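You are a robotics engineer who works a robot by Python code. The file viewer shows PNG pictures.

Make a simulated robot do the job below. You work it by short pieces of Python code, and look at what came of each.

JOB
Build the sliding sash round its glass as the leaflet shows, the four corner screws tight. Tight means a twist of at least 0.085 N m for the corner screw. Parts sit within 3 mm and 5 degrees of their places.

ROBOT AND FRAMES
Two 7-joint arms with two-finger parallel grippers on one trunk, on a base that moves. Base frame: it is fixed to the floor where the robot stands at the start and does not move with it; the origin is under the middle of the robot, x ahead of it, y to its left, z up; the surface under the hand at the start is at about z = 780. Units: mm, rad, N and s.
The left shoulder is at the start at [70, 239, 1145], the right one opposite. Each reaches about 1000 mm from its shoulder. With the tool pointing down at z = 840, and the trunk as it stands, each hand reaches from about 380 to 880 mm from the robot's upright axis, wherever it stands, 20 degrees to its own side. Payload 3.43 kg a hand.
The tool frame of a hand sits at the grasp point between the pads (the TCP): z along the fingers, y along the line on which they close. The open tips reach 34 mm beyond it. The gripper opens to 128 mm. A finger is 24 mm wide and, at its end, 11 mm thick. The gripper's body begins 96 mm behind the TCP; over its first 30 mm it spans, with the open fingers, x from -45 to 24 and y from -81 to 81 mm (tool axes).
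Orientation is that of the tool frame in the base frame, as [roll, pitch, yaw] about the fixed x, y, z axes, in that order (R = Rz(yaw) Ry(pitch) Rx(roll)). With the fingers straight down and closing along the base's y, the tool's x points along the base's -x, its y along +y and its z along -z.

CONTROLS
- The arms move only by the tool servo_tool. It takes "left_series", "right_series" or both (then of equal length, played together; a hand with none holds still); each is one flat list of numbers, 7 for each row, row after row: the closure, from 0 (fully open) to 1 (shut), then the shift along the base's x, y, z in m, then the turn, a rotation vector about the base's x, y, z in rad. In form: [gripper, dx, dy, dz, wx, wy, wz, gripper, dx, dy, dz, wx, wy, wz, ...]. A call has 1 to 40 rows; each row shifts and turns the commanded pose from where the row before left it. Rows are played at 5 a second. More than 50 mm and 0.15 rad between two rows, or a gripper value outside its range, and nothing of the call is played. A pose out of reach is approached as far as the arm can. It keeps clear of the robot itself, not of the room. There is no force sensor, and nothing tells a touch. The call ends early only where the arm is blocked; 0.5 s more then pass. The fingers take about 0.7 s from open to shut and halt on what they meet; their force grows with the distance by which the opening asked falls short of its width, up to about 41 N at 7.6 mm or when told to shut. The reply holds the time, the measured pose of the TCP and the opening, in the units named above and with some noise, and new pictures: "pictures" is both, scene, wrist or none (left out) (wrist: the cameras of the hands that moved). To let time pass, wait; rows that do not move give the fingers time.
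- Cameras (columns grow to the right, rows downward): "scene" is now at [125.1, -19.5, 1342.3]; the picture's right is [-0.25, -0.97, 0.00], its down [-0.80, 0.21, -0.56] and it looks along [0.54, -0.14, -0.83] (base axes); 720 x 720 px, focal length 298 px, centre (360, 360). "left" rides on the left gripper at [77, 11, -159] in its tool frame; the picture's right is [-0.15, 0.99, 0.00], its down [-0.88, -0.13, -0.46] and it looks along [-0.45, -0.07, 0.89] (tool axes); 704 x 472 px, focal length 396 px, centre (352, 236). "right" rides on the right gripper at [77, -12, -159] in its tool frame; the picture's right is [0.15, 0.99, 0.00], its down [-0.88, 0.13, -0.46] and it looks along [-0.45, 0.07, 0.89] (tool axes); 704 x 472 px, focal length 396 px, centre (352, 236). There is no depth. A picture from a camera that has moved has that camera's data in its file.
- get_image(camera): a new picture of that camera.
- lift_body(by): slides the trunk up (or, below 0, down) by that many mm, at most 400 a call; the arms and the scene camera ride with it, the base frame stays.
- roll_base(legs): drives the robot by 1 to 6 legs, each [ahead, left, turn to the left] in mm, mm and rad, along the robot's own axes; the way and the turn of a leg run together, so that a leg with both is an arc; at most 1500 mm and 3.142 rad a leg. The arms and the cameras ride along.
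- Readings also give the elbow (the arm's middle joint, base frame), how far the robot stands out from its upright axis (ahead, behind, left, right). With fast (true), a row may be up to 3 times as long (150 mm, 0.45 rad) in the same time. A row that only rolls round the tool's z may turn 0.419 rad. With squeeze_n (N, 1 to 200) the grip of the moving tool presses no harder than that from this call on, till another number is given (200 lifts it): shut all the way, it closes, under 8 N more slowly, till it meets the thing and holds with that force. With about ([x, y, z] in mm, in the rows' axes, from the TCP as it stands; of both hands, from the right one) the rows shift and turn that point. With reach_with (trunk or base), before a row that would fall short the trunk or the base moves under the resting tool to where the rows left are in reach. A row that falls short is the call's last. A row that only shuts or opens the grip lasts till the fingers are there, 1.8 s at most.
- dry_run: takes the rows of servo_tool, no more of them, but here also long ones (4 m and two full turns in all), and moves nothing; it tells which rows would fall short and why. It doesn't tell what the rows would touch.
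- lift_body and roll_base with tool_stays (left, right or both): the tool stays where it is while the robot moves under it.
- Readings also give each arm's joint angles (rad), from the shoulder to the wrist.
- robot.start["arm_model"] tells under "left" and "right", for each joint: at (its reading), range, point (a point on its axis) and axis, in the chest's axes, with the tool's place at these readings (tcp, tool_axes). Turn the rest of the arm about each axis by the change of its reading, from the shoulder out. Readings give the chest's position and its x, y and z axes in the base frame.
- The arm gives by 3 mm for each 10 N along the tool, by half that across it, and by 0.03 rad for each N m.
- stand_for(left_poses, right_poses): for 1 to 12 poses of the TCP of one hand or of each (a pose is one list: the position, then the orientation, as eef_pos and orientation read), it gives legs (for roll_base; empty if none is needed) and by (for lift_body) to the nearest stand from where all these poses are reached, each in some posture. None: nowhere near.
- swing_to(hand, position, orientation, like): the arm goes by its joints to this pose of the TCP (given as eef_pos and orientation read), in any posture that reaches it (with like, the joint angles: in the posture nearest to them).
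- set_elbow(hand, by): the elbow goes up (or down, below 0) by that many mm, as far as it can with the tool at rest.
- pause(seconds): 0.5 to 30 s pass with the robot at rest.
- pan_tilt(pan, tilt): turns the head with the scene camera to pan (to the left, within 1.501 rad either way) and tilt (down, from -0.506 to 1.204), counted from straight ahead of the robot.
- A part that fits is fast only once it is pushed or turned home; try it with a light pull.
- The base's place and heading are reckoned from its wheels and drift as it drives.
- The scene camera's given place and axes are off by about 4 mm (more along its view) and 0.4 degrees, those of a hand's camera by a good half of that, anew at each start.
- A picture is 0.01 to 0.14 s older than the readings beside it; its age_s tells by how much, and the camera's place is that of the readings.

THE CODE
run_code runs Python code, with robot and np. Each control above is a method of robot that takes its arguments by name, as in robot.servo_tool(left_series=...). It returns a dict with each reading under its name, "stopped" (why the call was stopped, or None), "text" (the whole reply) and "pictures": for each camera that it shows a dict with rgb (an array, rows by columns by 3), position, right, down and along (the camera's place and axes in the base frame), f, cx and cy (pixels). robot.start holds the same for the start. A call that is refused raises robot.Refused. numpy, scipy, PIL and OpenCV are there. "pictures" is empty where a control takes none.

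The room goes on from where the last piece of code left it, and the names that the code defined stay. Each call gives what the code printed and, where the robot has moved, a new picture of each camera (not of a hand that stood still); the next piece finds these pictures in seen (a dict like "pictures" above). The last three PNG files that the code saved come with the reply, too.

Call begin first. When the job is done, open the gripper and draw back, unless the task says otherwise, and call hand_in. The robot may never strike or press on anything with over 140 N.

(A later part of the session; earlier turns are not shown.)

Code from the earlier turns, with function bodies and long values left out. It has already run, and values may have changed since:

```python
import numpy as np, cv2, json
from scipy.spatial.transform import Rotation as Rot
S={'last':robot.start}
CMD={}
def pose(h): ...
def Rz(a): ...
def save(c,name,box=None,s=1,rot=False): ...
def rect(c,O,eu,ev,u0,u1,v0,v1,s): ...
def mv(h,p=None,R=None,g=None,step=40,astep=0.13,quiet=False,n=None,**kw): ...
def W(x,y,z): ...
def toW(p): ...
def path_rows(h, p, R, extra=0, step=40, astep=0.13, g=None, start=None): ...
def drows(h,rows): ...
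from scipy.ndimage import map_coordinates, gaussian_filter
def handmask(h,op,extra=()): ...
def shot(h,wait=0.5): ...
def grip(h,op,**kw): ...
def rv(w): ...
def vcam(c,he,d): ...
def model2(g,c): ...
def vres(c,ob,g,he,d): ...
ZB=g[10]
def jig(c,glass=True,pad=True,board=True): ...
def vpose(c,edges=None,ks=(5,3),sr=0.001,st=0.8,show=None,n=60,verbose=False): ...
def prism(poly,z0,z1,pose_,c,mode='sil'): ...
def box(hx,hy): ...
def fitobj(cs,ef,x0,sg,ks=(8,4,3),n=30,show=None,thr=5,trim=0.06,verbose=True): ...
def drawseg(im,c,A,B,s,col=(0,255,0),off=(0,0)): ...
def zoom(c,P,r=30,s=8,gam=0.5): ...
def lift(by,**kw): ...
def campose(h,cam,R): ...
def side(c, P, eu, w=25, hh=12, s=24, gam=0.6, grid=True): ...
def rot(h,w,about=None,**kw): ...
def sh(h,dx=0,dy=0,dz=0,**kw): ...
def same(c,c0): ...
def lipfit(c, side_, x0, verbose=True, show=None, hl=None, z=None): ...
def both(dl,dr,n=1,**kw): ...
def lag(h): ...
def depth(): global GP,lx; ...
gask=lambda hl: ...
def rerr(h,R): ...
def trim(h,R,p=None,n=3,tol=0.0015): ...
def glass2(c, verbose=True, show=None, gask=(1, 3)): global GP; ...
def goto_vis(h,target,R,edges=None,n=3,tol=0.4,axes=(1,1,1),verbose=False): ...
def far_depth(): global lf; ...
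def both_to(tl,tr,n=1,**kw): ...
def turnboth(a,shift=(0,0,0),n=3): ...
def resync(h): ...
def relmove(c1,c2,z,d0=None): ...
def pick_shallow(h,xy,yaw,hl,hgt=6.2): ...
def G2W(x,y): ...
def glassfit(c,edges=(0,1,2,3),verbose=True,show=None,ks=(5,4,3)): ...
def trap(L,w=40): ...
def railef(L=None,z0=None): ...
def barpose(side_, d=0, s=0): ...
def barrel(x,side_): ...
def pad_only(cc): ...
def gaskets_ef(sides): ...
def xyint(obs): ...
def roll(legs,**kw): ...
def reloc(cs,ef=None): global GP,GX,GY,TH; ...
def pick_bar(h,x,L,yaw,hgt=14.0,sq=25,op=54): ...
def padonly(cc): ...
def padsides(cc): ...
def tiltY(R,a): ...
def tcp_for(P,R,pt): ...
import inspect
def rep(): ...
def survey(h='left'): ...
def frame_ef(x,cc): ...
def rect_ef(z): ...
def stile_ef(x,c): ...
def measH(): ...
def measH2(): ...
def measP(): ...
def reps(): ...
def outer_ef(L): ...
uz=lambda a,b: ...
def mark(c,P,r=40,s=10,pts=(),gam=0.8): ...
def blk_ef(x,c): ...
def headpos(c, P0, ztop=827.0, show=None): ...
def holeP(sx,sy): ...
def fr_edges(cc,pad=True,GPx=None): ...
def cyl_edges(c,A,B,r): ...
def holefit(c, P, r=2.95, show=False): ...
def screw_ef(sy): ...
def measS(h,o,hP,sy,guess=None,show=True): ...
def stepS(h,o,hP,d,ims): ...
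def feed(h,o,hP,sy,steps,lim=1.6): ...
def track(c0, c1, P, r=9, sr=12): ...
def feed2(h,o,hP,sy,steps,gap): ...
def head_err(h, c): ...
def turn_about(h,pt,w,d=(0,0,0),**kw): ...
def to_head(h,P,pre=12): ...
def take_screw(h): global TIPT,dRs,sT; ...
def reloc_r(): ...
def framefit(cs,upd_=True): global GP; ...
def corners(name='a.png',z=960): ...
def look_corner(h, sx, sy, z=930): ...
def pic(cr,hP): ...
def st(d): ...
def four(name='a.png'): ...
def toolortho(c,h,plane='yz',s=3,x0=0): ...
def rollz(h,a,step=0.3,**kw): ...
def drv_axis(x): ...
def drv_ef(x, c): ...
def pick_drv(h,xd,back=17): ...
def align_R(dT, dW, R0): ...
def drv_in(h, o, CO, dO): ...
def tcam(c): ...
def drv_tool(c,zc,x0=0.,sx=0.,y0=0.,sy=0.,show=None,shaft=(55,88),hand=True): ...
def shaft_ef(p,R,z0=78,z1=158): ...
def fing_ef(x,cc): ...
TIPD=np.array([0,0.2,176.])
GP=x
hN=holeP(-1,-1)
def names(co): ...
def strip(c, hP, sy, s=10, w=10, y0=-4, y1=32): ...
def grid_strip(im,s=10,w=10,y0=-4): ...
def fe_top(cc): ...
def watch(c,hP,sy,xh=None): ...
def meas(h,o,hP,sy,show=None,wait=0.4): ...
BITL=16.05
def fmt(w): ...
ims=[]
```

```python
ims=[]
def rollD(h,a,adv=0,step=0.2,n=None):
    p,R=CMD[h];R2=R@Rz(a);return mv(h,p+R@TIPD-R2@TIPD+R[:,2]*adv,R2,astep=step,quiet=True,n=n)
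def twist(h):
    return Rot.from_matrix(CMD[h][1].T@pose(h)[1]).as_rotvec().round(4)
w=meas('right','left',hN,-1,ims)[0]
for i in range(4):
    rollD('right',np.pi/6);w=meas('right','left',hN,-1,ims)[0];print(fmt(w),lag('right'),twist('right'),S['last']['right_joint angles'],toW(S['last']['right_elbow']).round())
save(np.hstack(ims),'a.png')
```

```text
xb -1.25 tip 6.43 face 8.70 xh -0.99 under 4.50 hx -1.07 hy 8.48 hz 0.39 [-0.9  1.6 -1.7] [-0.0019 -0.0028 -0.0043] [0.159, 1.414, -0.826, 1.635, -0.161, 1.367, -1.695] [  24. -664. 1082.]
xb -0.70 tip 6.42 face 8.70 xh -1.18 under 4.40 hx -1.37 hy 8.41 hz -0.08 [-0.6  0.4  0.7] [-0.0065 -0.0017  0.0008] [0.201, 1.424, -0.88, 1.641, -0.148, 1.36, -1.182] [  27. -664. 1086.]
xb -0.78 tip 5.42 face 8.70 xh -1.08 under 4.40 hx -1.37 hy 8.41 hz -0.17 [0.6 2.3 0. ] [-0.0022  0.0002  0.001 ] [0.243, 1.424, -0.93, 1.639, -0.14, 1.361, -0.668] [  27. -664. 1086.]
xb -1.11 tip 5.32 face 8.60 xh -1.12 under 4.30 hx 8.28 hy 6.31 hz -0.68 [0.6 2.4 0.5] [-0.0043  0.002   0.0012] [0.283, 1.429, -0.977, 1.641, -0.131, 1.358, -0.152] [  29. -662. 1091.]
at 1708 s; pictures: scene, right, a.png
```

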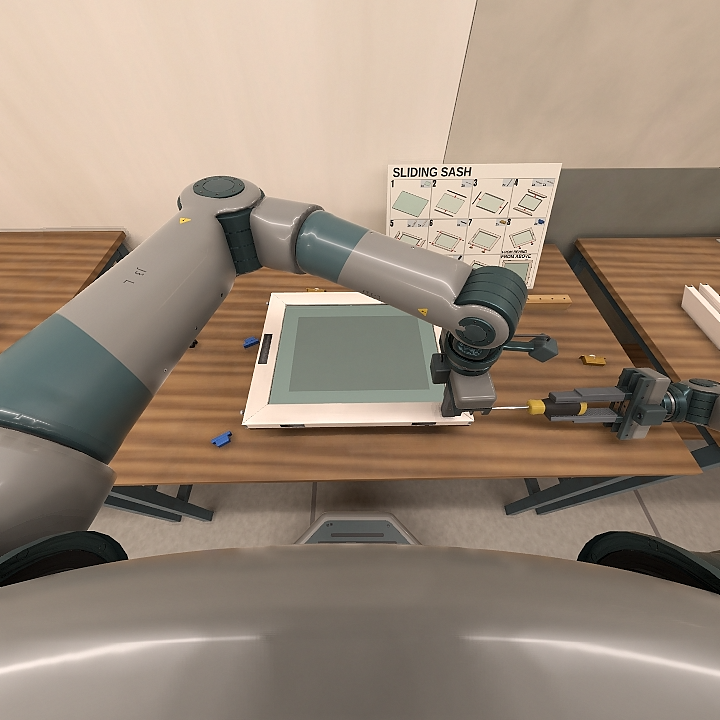

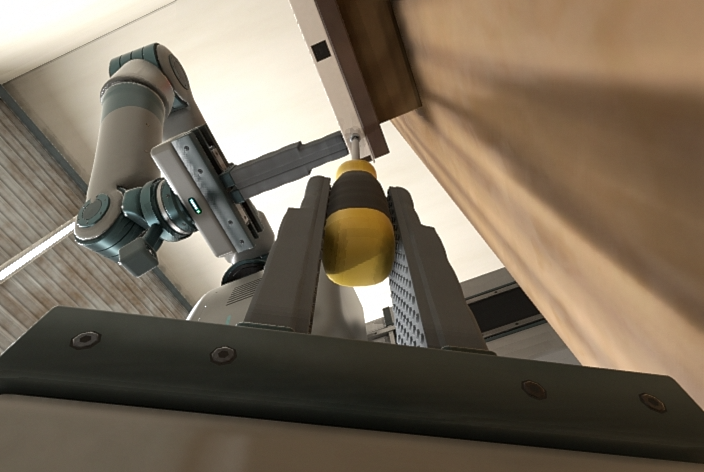

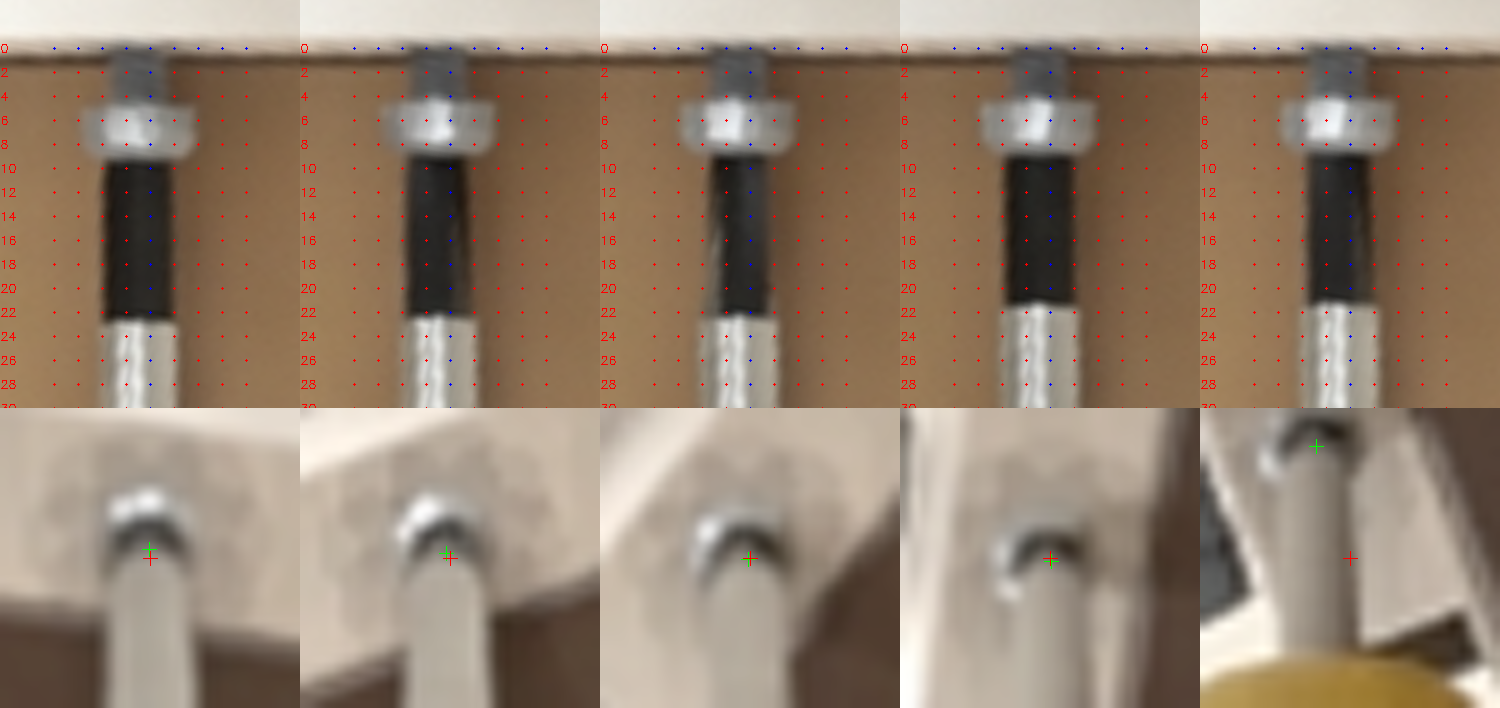

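```python
def headY(c,hP,sy,xh,y0):
    # sub-pixel underside and face of the head, and the stile's top edge, from the side columns
    s=20;im=strip(c,hP,sy,s=s,w=10,y0=-4,y1=16).astype(float);Y=np.arange(im.shape[0])/s-4+0.05;X=np.arange(im.shape[1])/s-10
    sat=(im[...,0]-im[...,2])/(im[...,0]+im[...,2]+1);cols=(abs(X-xh)>3.1)&(abs(X-xh)<3.9)
    g=np.gradient(gaussian_filter(sat[:,cols].mean(1),2))
    def pk(g,yc,r=1.2):
        k=np.where(abs(Y-yc)<r)[0];j=k[g[k].argmax()];sl=slice(max(j-14,0),j+15);w=np.maximum(g[sl]-0.4*g[j],0);return float(w@Y[sl]/w.sum())
    return pk(-g,y0-4.3),pk(g,y0)
def mitre(c,sx,sy):
    # width of the mitre gap from its darkness
    A=G2W(142*sx,182*sy);B=G2W(162*sx,202*sy);u=(B-A)/np.linalg.norm(B-A)
    im=rect(c,W(*A,ZB+18),W(*u,0),W(-u[1],u[0],0),0,28,-4,4,10).astype(float).mean(2).mean(1)
    bg=np.linspace(im[:10].mean(),im[-10:].mean(),len(im));return float(((bg-im)/(bg-60)).sum()/10*1.414)
def meas2(h,o,hP,sx,sy,show=None):
    w,ch,co_=meas(h,o,hP,sy,show)
    if 'face' in w: w['u2'],w['f2']=headY(co_,hP,sy,w['xh'],w['face'])
    w['mit']=mitre(co_,sx,sy);w['ly']=sy*lag(h)[1];return w
ims=[];ROLL=120
print(fmt(meas2('right','left',hN,-1,-1,ims)))
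for a in (15,-45,-45,90):
    rollD('right',np.radians(a));ROLL+=a;print(ROLL,fmt(meas2('right','left',hN,-1,-1,ims)),twist('right'))
save(np.hstack(ims),'a.png')
```

```text
xb -1.11 tip 5.32 face 8.60 xh -1.12 under 4.30 hx 8.45 hy 6.25 hz -0.63 u2 4.20 f2 8.83 mit 0.52 ly -2.40
135 xb -0.97 tip 5.32 face 8.50 xh -1.15 under 4.20 hx -0.72 hy 6.32 hz -0.57 u2 4.11 f2 8.69 mit 0.54 ly -2.50 [-0.0002  0.0022  0.002 ]
90 xb -0.81 tip 5.37 face 8.80 xh -1.12 under 4.40 hx -3.58 hy 7.04 hz -0.53 u2 4.27 f2 8.92 mit 0.54 ly -2.30 [0.0008 0.0019 0.0061]
45 xb -0.98 tip 5.66 face 8.80 xh -1.02 under 4.60 hx -0.47 hy 10.22 hz 0.83 u2 4.47 f2 9.08 mit 0.54 ly -2.30 [-0.0045 -0.0047  0.0078]
135 xb -0.99 tip 5.32 face 8.50 xh -1.16 under 4.20 hx 1.07 hy 5.40 hz -0.47 u2 4.14 f2 8.70 mit 0.54 ly -3.70 [0.0014 0.0007 0.0029]
at 1716 s; pictures: scene, right, a.png
```

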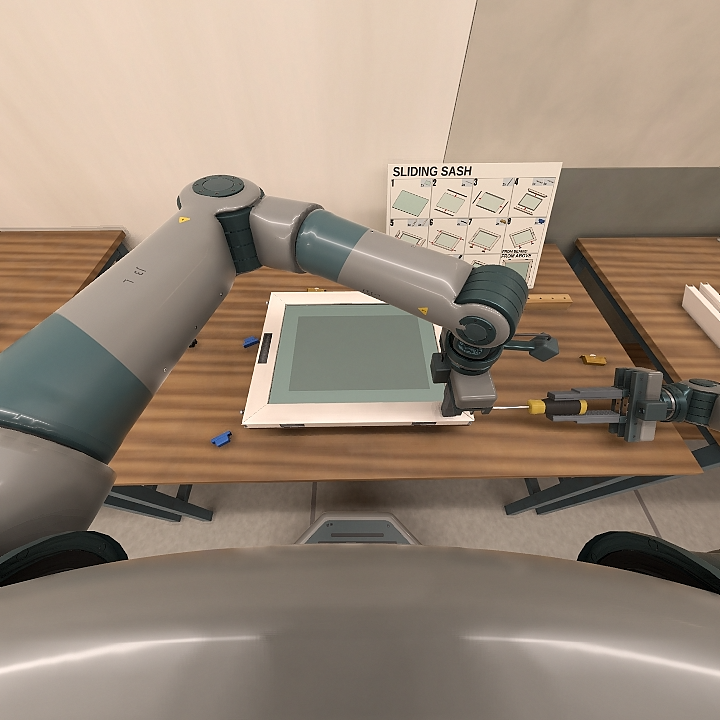

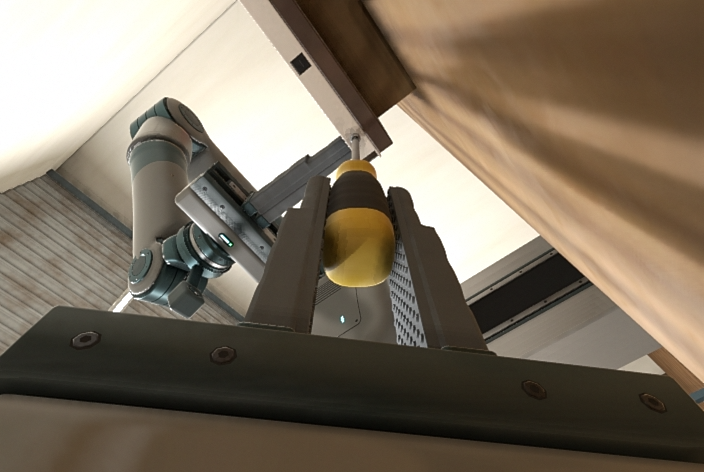

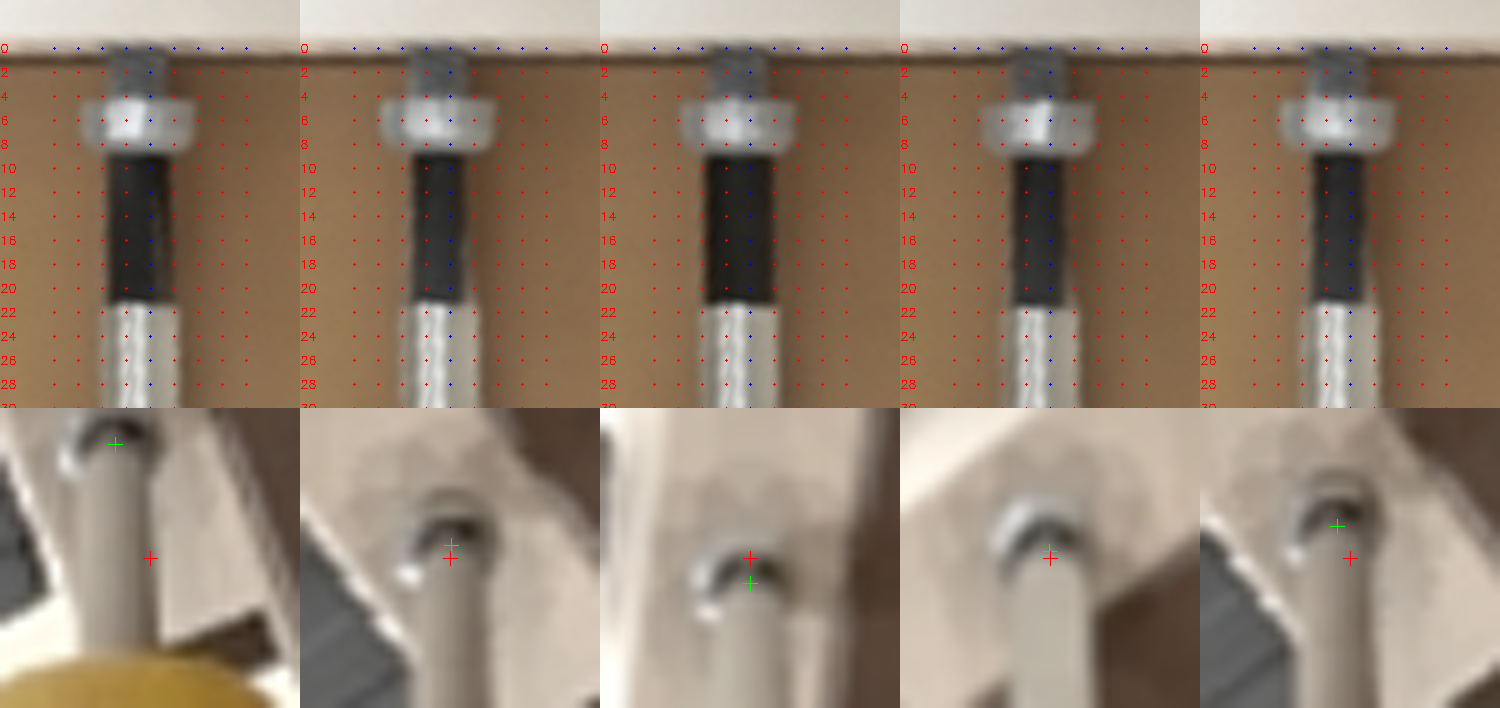

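```python
def meas3(h,o,hP,sx,sy,show=None):
    w,ch,co_=meas(h,o,hP,sy,show)
    if 'face' in w: w['u2'],w['f2']=headY(co_,hP,sy,w['xh'],w['face'])
    w['mit']=mitre(co_,sx,sy);w['ly']=sy*lag(h)[1]
    if 'tip' in w:
        T=toW(ch['tcp'][0]+ch['tcp'][1]@TIPD)-hP;Cm=toW(ch['position'])-hP;k=(sy*w['tip']-Cm[1])/(T[1]-Cm[1]);Q=Cm+k*(T-Cm)
        w['hx']=Q[0]+GP[2]*Q[1];w['hz']=Q[2]
    for k in ('face','under','hy'): w.pop(k,None)
    return w
def axial(h,d,lat=(0,0),**kw):
    p,R=CMD[h];return mv(h,p+R[:,2]*d+W(lat[0],0,lat[1]),quiet=True,**kw)
ims=[]
rollD('right',np.radians(5));ROLL+=5;print(ROLL,fmt(meas3('right','left',hN,-1,-1,ims)))
CE=CMD['right'][0].copy()
axial('right',-8,step=4);print(ROLL,fmt(meas3('right','left',hN,-1,-1,ims)))
p_,R_=CMD['right'];print(drows('right',path_rows('right',p_,R_@Rz(-np.pi+1e-3),0)[0]))
rollD('right',-np.pi/2,step=0.3);rollD('right',-np.pi/2,step=0.3);ROLL-=180
print(ROLL,fmt(meas3('right','left',hN,-1,-1,ims)),S['last']['right_joint angles'])
save(np.hstack(ims),'a.png')
```

```text
140 xb -0.84 tip 5.30 xh -1.21 hx -3.46 hz 0.15 u2 4.11 f2 8.69 mit 0.53 ly -3.70
140 xh -1.18 hx -7.07 hz 1.26 u2 4.19 f2 8.84 mit 0.53 ly -4.70
every row is in reach
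-40 xb -1.10 tip 12.22 xh -1.05 hx -1.03 hz 1.23 u2 4.17 f2 8.80 mit 0.55 ly -4.60 [0.017, 1.391, -0.649, 1.62, -0.194, 1.389, -2.876]
at 1722 s; pictures: scene, right, a.png
```

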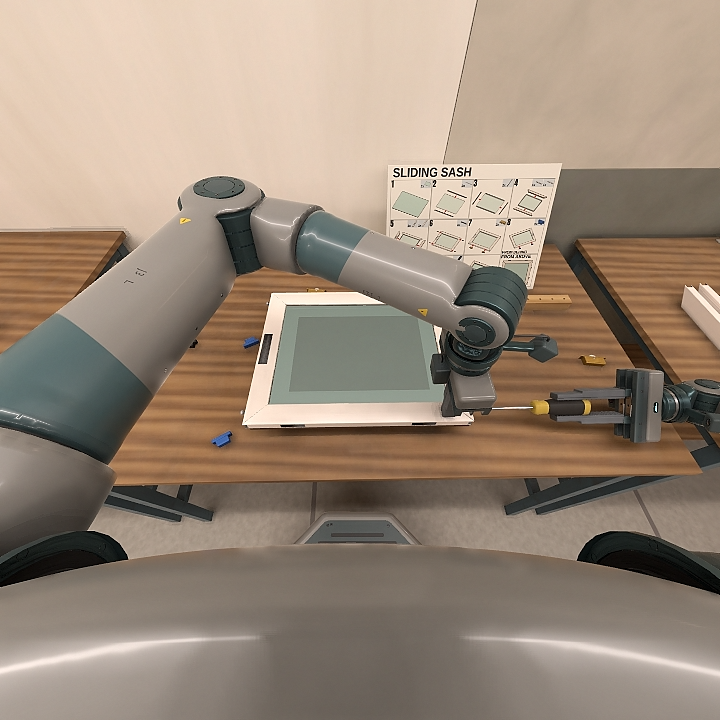

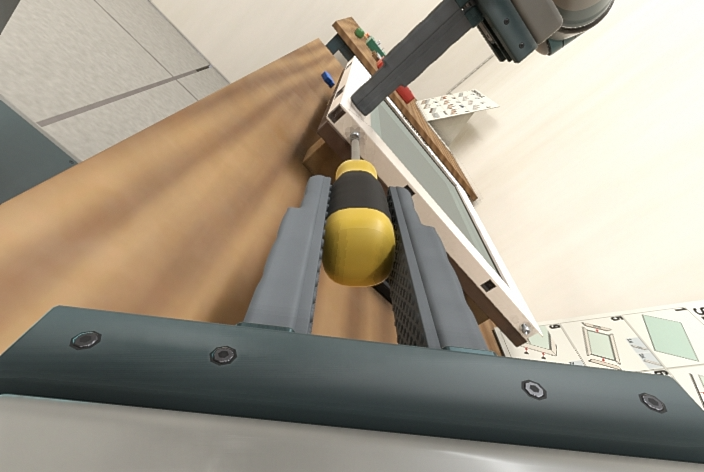

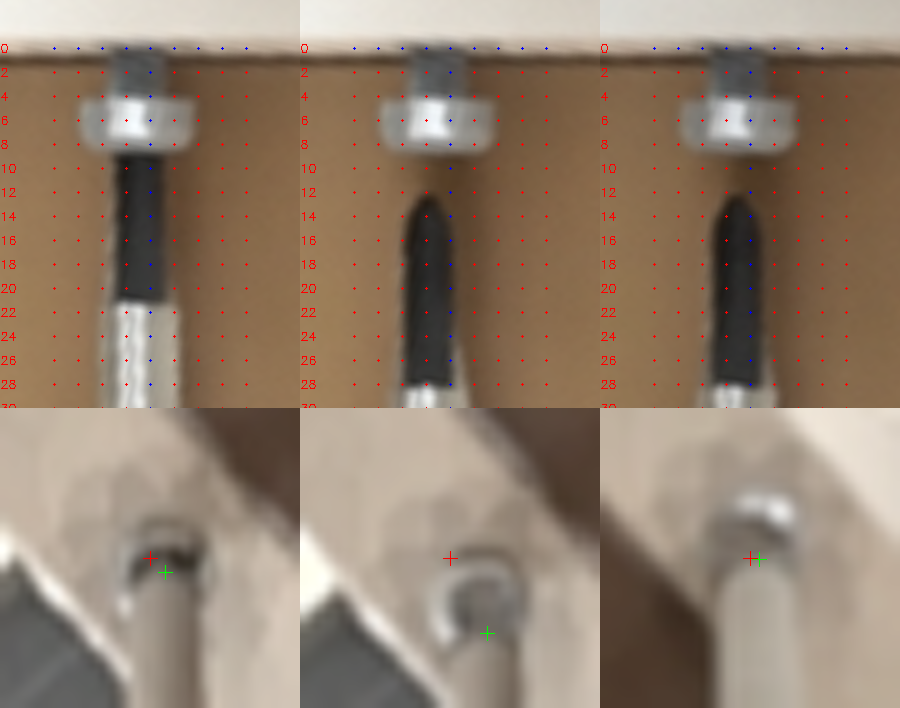

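```python
src=inspect.getsource(watch).replace('rows>3.8','rows>3.0');exec(src)
ims=[]
axial('right',4,lat=(0,-0.7));print(ROLL,fmt(meas3('right','left',hN,-1,-1,ims)))
axial('right',4.3,step=2);w=meas3('right','left',hN,-1,-1,ims);print(ROLL,fmt(w),'depth',w['f2']-w['tip'])
for i in range(3):
    rollD('right',np.pi/3,adv=0.26,step=0.18);ROLL+=60;w=meas3('right','left',hN,-1,-1,ims);print(ROLL,fmt(w),'depth %.2f'%(w['f2']-w['tip']),twist('right'))
save(np.hstack(ims),'a.png')
```

```text
-40 xb -1.08 tip 8.56 xh -1.07 hx -1.01 hz 1.04 u2 4.20 f2 8.76 mit 0.53 ly -4.10
-40 xb -0.92 tip 5.30 xh -1.10 hx -0.77 hz 0.19 u2 4.12 f2 8.68 mit 0.55 ly -2.90 depth 3.378317683771191
20 xb -1.04 tip 4.96 xh -1.07 hx -1.08 hz -0.20 u2 3.80 f2 8.43 mit 0.53 ly -1.60 depth 3.47 [-0.0013 -0.0045  0.0037]
80 xb -0.73 tip 4.68 xh -1.12 hx -2.71 hz -0.44 u2 3.56 f2 8.19 mit 0.53 ly -2.80 depth 3.51 [ 0.0007 -0.0014  0.0093]
140 xb -0.85 tip 4.49 xh -1.07 hx -1.21 hz -0.33 u2 3.36 f2 7.84 mit 0.55 ly -2.80 depth 3.35 [ 0.0032 -0.0031  0.0056]
at 1731 s; pictures: scene, right, a.png
```

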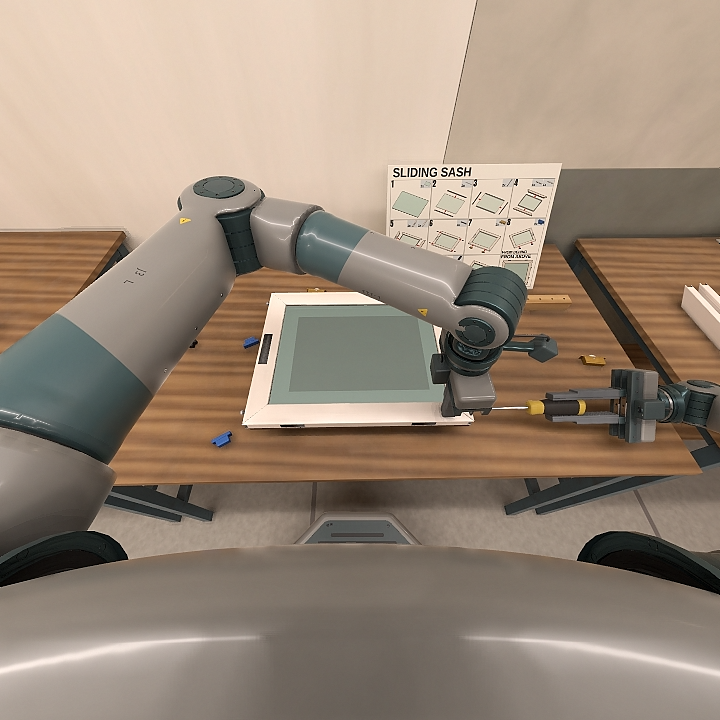

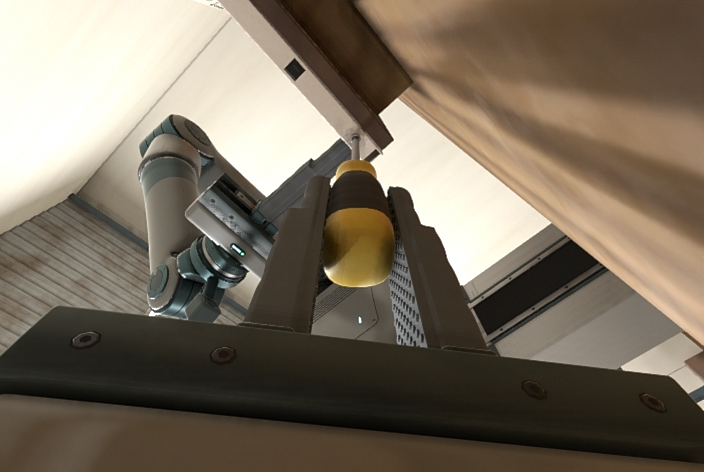

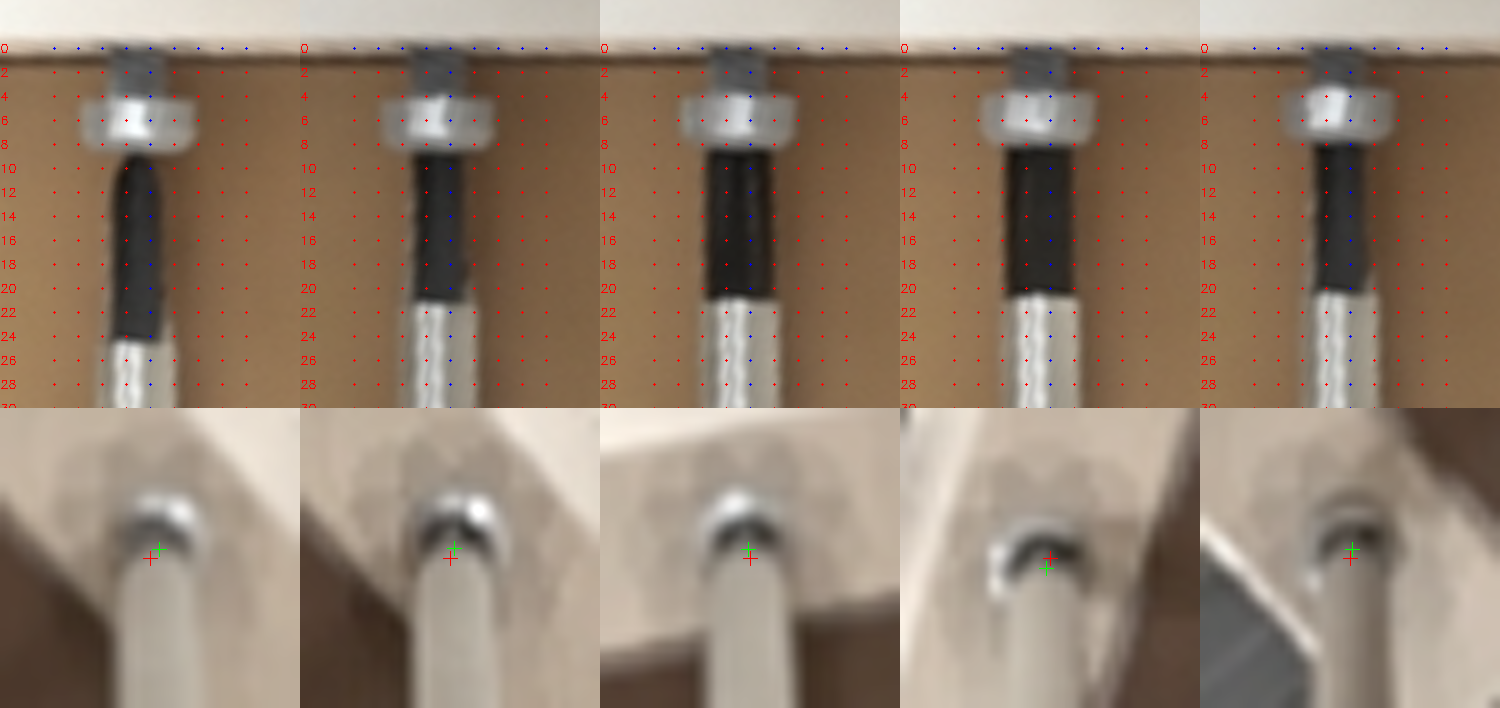

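```python
DR=dict(h='right',o='left',sx=-1,sy=-1,roll=ROLL,lo=-40,hi=140,z0=0.1)
def M(ims=None,tag=''):
    w=meas3(DR['h'],DR['o'],holeP(DR['sx'],DR['sy']),DR['sx'],DR['sy'],ims)
    if 'tip' in w and 'f2' in w: w['depth']=w['f2']-w['tip']
    print(tag,DR['roll'],fmt(w),twist(DR['h'])*1000);return w
def turn(a,step=0.18,adv=None):
    a_=np.radians(a);n=max(1,int(np.ceil(abs(a)/100)))
    for i in range(n): rollD(DR['h'],a_/n,adv=(1.6*a/360 if adv is None else adv)/n,step=step)
    DR['roll']+=a
def reengage(back=180,ims=None):
    h=DR['h'];axial(h,-8,step=4);turn(-back,step=0.3,adv=0)
    w=M(tag=' out');assert w['depth']<-1
    ex,ez=w['xh']-w['xb'],DR['z0']+0.35-w['hz']
    assert abs(ex)<4 and abs(ez)<4
    axial(h,min(-w['depth']-0.5,4),lat=(0.8*ex,0.8*ez));used=min(-w['depth']-0.5,4)
    if max(abs(ex),abs(ez))>1.2:
        w=M(tag=' mid');ex,ez=w['xh']-w['xb'],DR['z0']+0.15-w['hz'];assert abs(ex)<1.8 and abs(ez)<1.8
        axial(h,0.01,lat=(0.6*ex,0.6*ez))
    axial(h,8-used,step=2);w=M(ims,tag=' in ')
    return w
ims=[]
for k in range(3):
    w=reengage()
    assert w['depth']>3.0
    turn(180);w=M(ims,tag='end ')
save(np.hstack(ims),'a.png')
```

```text
out -40 xb -0.24 tip 12.74 xh -1.03 hx 0.27 hz 0.28 u2 3.40 f2 7.99 mit 0.55 ly -2.00 depth -4.75 [-0.4 -3.3  9.1]
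 in  -40 xb -0.84 tip 4.60 xh -1.04 hx -0.04 hz 0.15 u2 3.38 f2 7.96 mit 0.56 ly -1.50 depth 3.36 [ 4.6 -6.   8.4]
end  140 xb -1.11 tip 5.02 xh -1.11 hx -2.49 hz -0.25 u2 2.66 f2 7.17 mit 0.56 ly -0.50 depth 2.15 [-1.2  0.6  6.9]
 out -40 xb 0.15 tip 12.39 xh -1.11 hx 0.66 hz -0.26 u2 2.66 f2 7.27 mit 0.54 ly -2.60 depth -5.12 [-2.3 -9.2  7.6]
 mid -40 xb -0.90 tip 9.20 xh -1.12 hx -0.51 hz 0.58 u2 2.67 f2 7.17 mit 0.55 ly -2.40 depth -2.03 [-2.3 -9.2  7.6]
 in  -40 xb -1.25 tip 4.91 xh -1.13 hx -0.61 hz 0.13 u2 2.68 f2 7.17 mit 0.54 ly -1.70 depth 2.26 [-3.3 -9.3  7.6]
Traceback (most recent call last):
  File "code203", line 24, in <module>
    assert w['depth']>3.0
           ^^^^^^^^^^^^^^
AssertionError
at 1751 s; pictures: scene, right
```

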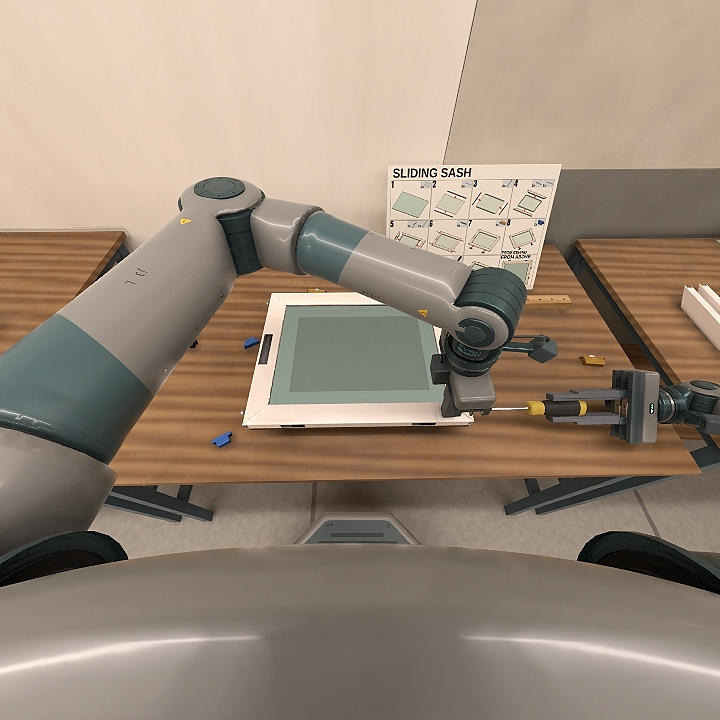

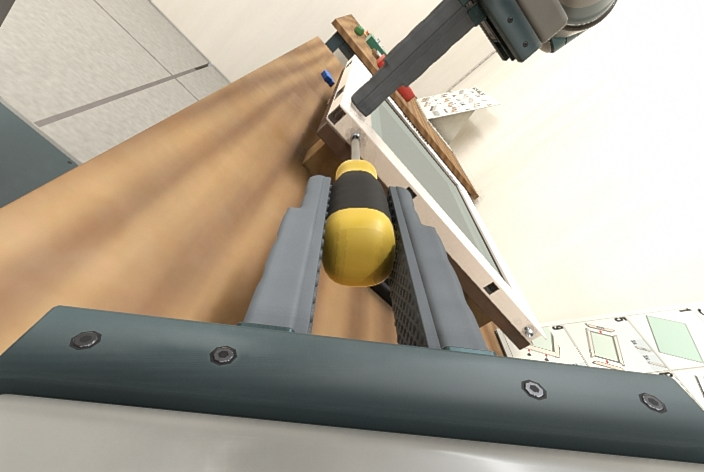

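```python
PRE=1.8
def reengage(back=180,ims=None):
    h=DR['h'];axial(h,-8,step=4);turn(-back,step=0.3,adv=0)
    w=M(tag=' out');assert w['depth']<-0.5
    for i in range(3):
        ex,ez=w['xh']-w['xb'],DR['z0']+0.05*(3-w['depth'])-w['hz']
        assert abs(ex)<4 and abs(ez)<4
        if i>0 and max(abs(ex),abs(ez))<0.9: break
        axial(h,max(-w['depth']-1.0,0.01),lat=(0.7*ex,0.7*ez));w=M(tag=' mid')
    axial(h,3.4-w['depth']+PRE,step=2);w=M(ims,tag=' in ')
    return w
def stroke(total,stepdeg=60,ims=None,stop_u=None):
    left=total;w=None
    while left>0.01:
        a=min(stepdeg,left);turn(a);left-=a;w=M(ims if left<0.01 else None,tag='turn')
        if stop_u is not None and w['f2']-4.55<stop_u: break
    return w
ims=[]
axial('right',1.2+PRE,step=1.5);w=M(ims)
w=stroke(180,30,ims)
save(np.hstack(ims),'a.png')
```

```text
-40 xb -0.92 tip 3.59 xh -1.03 hx -0.46 hz 0.15 u2 2.46 f2 7.12 mit 0.57 ly 0.60 depth 3.53 [-4.3 -9.3  7.6]
turn -10 xb -0.83 tip 3.42 xh -1.07 hx -0.69 hz -0.01 u2 2.29 f2 6.88 mit 0.55 ly 0.60 depth 3.46 [-3.3 -4.9  9.6]
turn 20 xb -1.12 tip 3.39 xh -1.09 hx -1.09 hz -0.11 u2 2.30 f2 6.80 mit 0.56 ly 0.20 depth 3.41 [-5.2 -4.   6.8]
turn 50 xb -0.83 tip 3.22 xh -1.11 hx -1.79 hz -0.44 u2 2.02 f2 6.73 mit 0.54 ly 0.90 depth 3.51 [-3.   2.2  3.2]
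turn 80 xb -0.95 tip 3.07 xh -1.18 hx -2.76 hz -0.56 u2 1.81 f2 6.61 mit 0.53 ly 0.70 depth 3.54 [-4.1  3.6  8.5]
turn 110 xb -1.20 tip 2.99 xh -1.06 hx -3.52 hz -0.22 u2 1.80 f2 6.37 mit 0.55 ly 1.20 depth 3.38 [1.7 1.7 4.5]
turn 140 xb -0.86 tip 2.82 xh -1.12 hx -4.46 hz 0.51 u2 1.66 f2 6.26 mit 0.55 ly 1.50 depth 3.44 [0.4 1.9 7. ]
at 1762 s; pictures: scene, right, a.png
```

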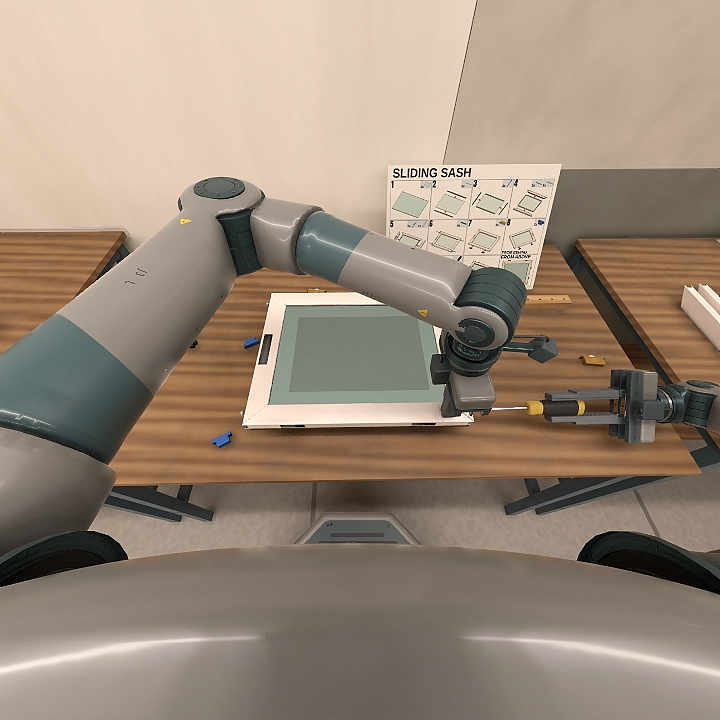

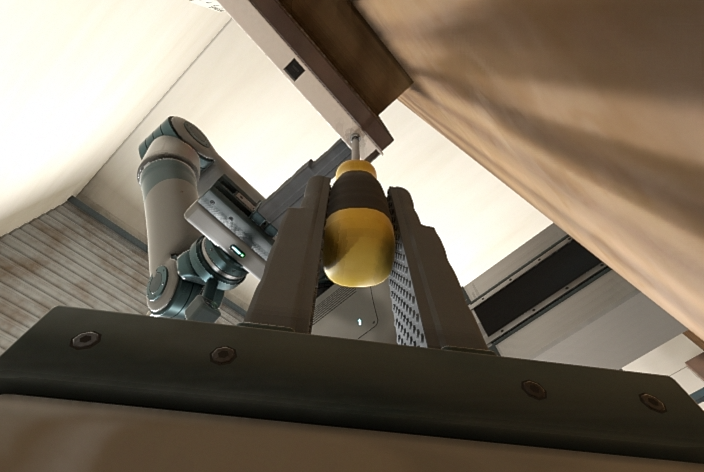

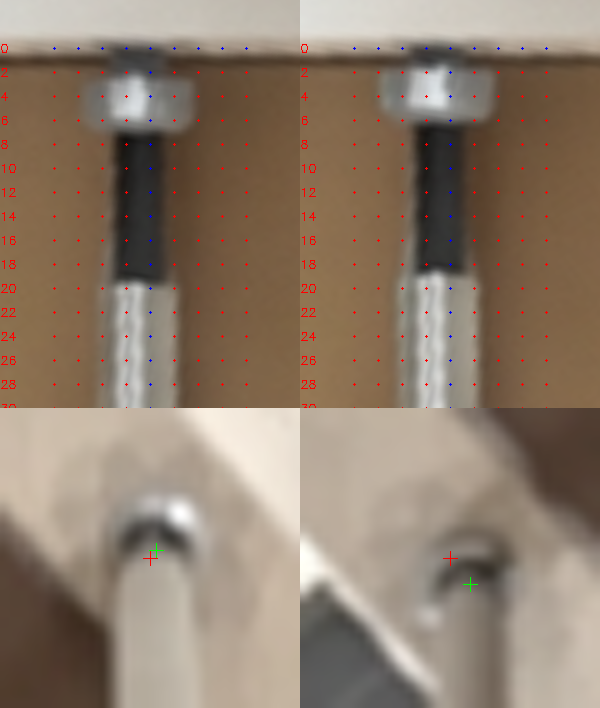

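```python
ims=[]
w=reengage();assert w['depth']>3.0
w=stroke(180,60,ims)
w=reengage(ims=ims);assert w['depth']>3.0
w=stroke(60,60)
for i in range(6):
    turn(20);w=M(ims if i%2 else None,tag='fine')
    if w['depth']<2.9 or twist('right')[2]<-0.008: break
save(np.hstack(ims),'a.png')
```

```text
out -40 xb -2.30 tip 9.56 xh -1.04 hx -2.14 hz 1.21 u2 1.66 f2 6.28 mit 0.55 ly -1.50 depth -3.28 [-6.6 -2.4 13. ]
 mid -40 xb -1.43 tip 7.32 xh -1.06 hx -1.35 hz 0.97 u2 1.62 f2 6.27 mit 0.56 ly -1.80 depth -1.05 [-5.8 -1.9 11. ]
 in  -40 xb -0.85 tip 2.79 xh -1.07 hx -0.24 hz 0.05 u2 1.63 f2 6.21 mit 0.53 ly 0.30 depth 3.42 [-3.8 -1.7 14. ]
turn 20 xb -1.12 tip 2.56 xh -1.03 hx -1.20 hz -0.31 u2 1.45 f2 6.01 mit 0.56 ly 1.60 depth 3.45 [-4.9 -2.9  9. ]
turn 80 xb -0.88 tip 2.23 xh -1.12 hx -3.18 hz -0.60 u2 1.28 f2 5.83 mit 0.54 ly 1.30 depth 3.60 [-0.1 -2.4 10.2]
turn 140 xb -0.85 tip 1.99 xh -1.14 hx 2.74 hz 0.10 u2 1.15 f2 5.52 mit 0.55 ly 1.20 depth 3.53 [ 1.  -2.7  8.6]
 out -40 xb -0.45 tip 9.14 xh -1.15 hx -0.03 hz 0.43 u2 1.22 f2 5.59 mit 0.55 ly -0.10 depth -3.55 [-6.2 -6.1 14.4]
 mid -40 xb -0.94 tip 6.61 xh -1.16 hx -0.45 hz -0.08 u2 1.19 f2 5.58 mit 0.54 ly 1.00 depth -1.03 [-6.2 -6.1 14.4]
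 in  -40 xb -0.93 tip 1.98 xh -1.19 hx -0.34 hz 0.10 u2 1.15 f2 5.45 mit 0.53 ly 2.10 depth 3.47 [-7.5 -5.4 15.3]
turn 20 xb -1.12 tip 1.75 xh -0.98 hx -1.16 hz -0.30 u2 1.12 f2 5.31 mit 0.51 ly 2.30 depth 3.56 [-3.8 -2.2  9.1]
fine 40 xb -1.08 tip 1.71 xh -0.99 hx -0.87 hz -0.46 u2 1.05 f2 5.19 mit 0.54 ly 2.30 depth 3.48 [-2.3 -0.8  8.1]
fine 60 xb -0.71 tip 1.53 xh -1.09 hx -1.80 hz -0.73 u2 1.02 f2 5.06 mit 0.53 ly 2.20 depth 3.53 [-2.  -3.   8.7]
fine 80 xb -0.72 tip 1.45 xh -0.98 hx -3.78 hz -0.70 u2 0.96 f2 4.89 mit 0.54 ly 2.30 depth 3.44 [0.  2.6 8.5]
fine 100 xb -1.00 tip 1.38 xh -1.10 hx -0.39 hz -0.52 u2 0.99 f2 4.85 mit 0.55 ly 2.30 depth 3.47 [ 3.3 -2.1 11.6]
fine 120 xb -1.02 tip 1.36 xh -0.99 hx 5.57 hz -0.52 u2 0.88 f2 4.86 mit 0.55 ly 2.30 depth 3.50 [ 3.7 -5.6 13.8]
fine 140 xb -0.81 tip 1.27 xh -1.11 hx -2.90 hz -0.12 u2 0.80 f2 4.80 mit 0.56 ly 1.60 depth 3.53 [-3.3 -5.  12.5]
at 1793 s; pictures: scene, a.png
```

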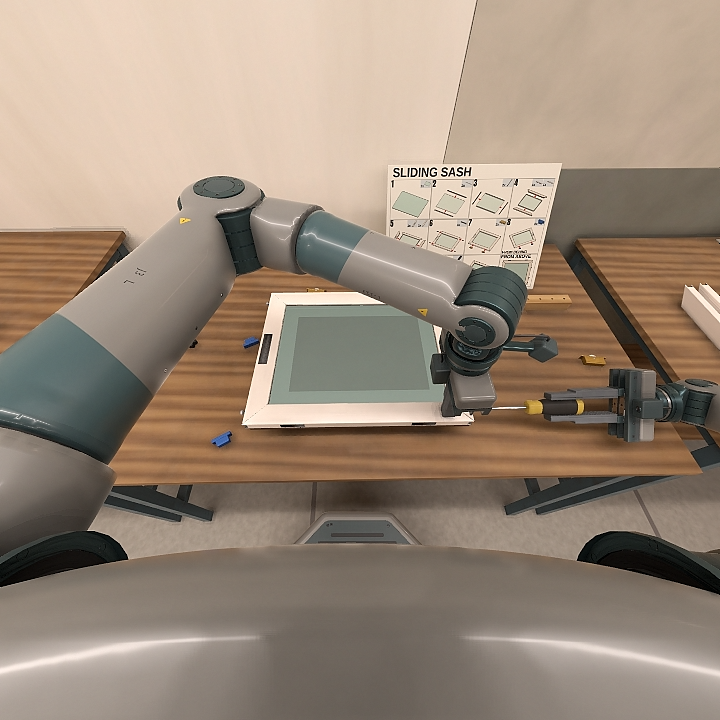

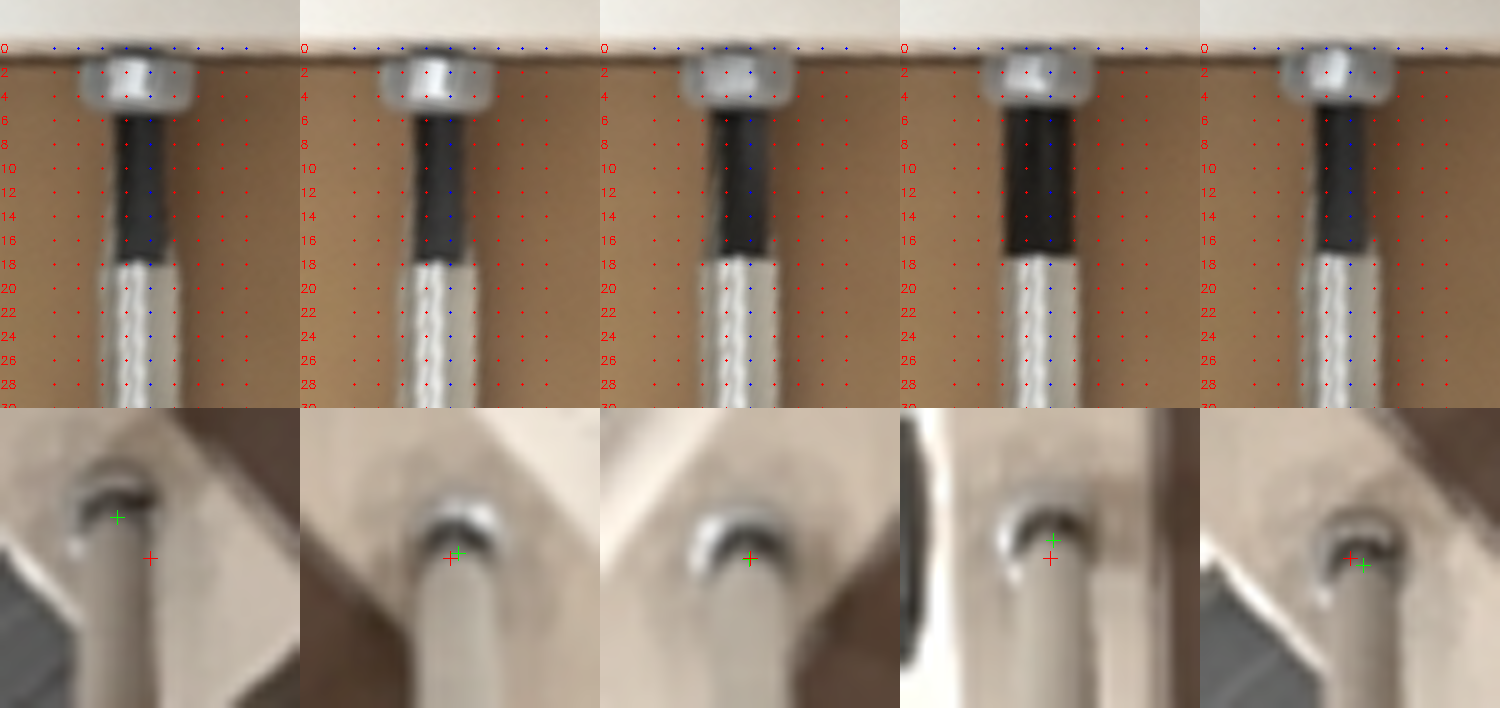

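```python
w=reengage();assert w['depth']>3.0
def creep(n,deg=2,lim=0.008,every=5,ims=None,base=None):
    h=DR['h'];tw=[]
    for i in range(n):
        if DR['roll']+deg>DR['hi']+0.01: print('end of stroke');break
        turn(deg);t=twist(h)[2];tw.append(t)
        b=base if base is not None else (np.median(tw[1:-1][-12:]) if len(tw)>4 else None)
        if b is not None and b-t>lim: print('lag',round((b-t)*1000,1),'base',round(b*1000,1));M(ims,'lag ');break
        if i%every==every-1:
            w=M(ims,'    ')
            if w['depth']<2.8: print('cam out');break
    print(np.round(np.array(tw)*1000).astype(int).tolist());return tw
ims=[];tw=creep(40,ims=ims)
save(np.hstack(ims[-5:]),'a.png')
```

```text
 out -40 xb -0.68 tip 8.53 xh -1.06 hx -0.08 hz -0.28 u2 0.93 f2 4.70 mit 0.56 ly 2.10 depth -3.83 [-5.8 -7.6 12.5]
 mid -40 xb -0.68 tip 5.36 xh -1.14 hx 0.25 hz 0.41 u2 0.92 f2 4.74 mit 0.55 ly 0.60 depth -0.62 [-6.8 -7.5 13.5]
 in  -40 xb -0.96 tip 1.11 xh -1.07 hx -0.43 hz 0.11 u2 0.91 f2 4.65 mit 0.54 ly 2.40 depth 3.54 [-8.3 -8.8 13.6]
     -30 xb -0.79 tip 1.11 xh -1.05 hx -0.31 hz 0.01 u2 0.89 f2 4.68 mit 0.54 ly 2.30 depth 3.57 [-1.9 -3.5  7.4]
     -20 xb -0.99 tip 1.06 xh -1.09 hx -0.35 hz -0.09 u2 0.78 f2 4.57 mit 0.52 ly 2.30 depth 3.51 [-2.2 -5.7  8.7]
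     -10 xb -0.85 tip 0.97 xh -1.04 hx -0.72 hz -0.10 u2 0.88 f2 4.61 mit 0.54 ly 2.30 depth 3.64 [-2.2 -7.5  7.3]
     0 xb -0.84 tip 0.91 xh -1.01 hx -0.87 hz -0.21 u2 0.62 f2 4.40 mit 0.54 ly 2.30 depth 3.49 [-2.3 -2.3  7.5]
     10 xb -1.06 tip 0.87 xh -1.09 hx -0.98 hz -0.22 u2 0.68 f2 4.44 mit 0.57 ly 2.80 depth 3.57 [-6.4 -6.3  8.9]
     20 xb -1.23 tip 0.86 xh -1.11 hx -1.01 hz -0.37 u2 0.59 f2 4.40 mit 0.55 ly 2.60 depth 3.54 [-4.2 -3.6  4.8]
     30 xb -1.16 tip 0.85 xh -1.16 hx -1.14 hz -0.49 u2 0.57 f2 4.28 mit 0.55 ly 2.00 depth 3.43 [-2.9 -4.4 10.6]
     40 xb -1.15 tip 0.78 xh -1.11 hx -0.97 hz -0.55 u2 0.66 f2 4.29 mit 0.55 ly 1.70 depth 3.51 [-2.8 -2.1  8. ]
[10, 9, 10, 9, 6, 5, 12, 8, 8, 9, 8, 9, 9, 8, 7, 11, 11, 7, 8, 6, 6, 8, 6, 6, 5, 7, 9, 5, 5, 4, 5, 7, 8, 7, 7, 8, 9, 8, 9, 7]
at 1826 s; pictures: scene, right, a.png
```

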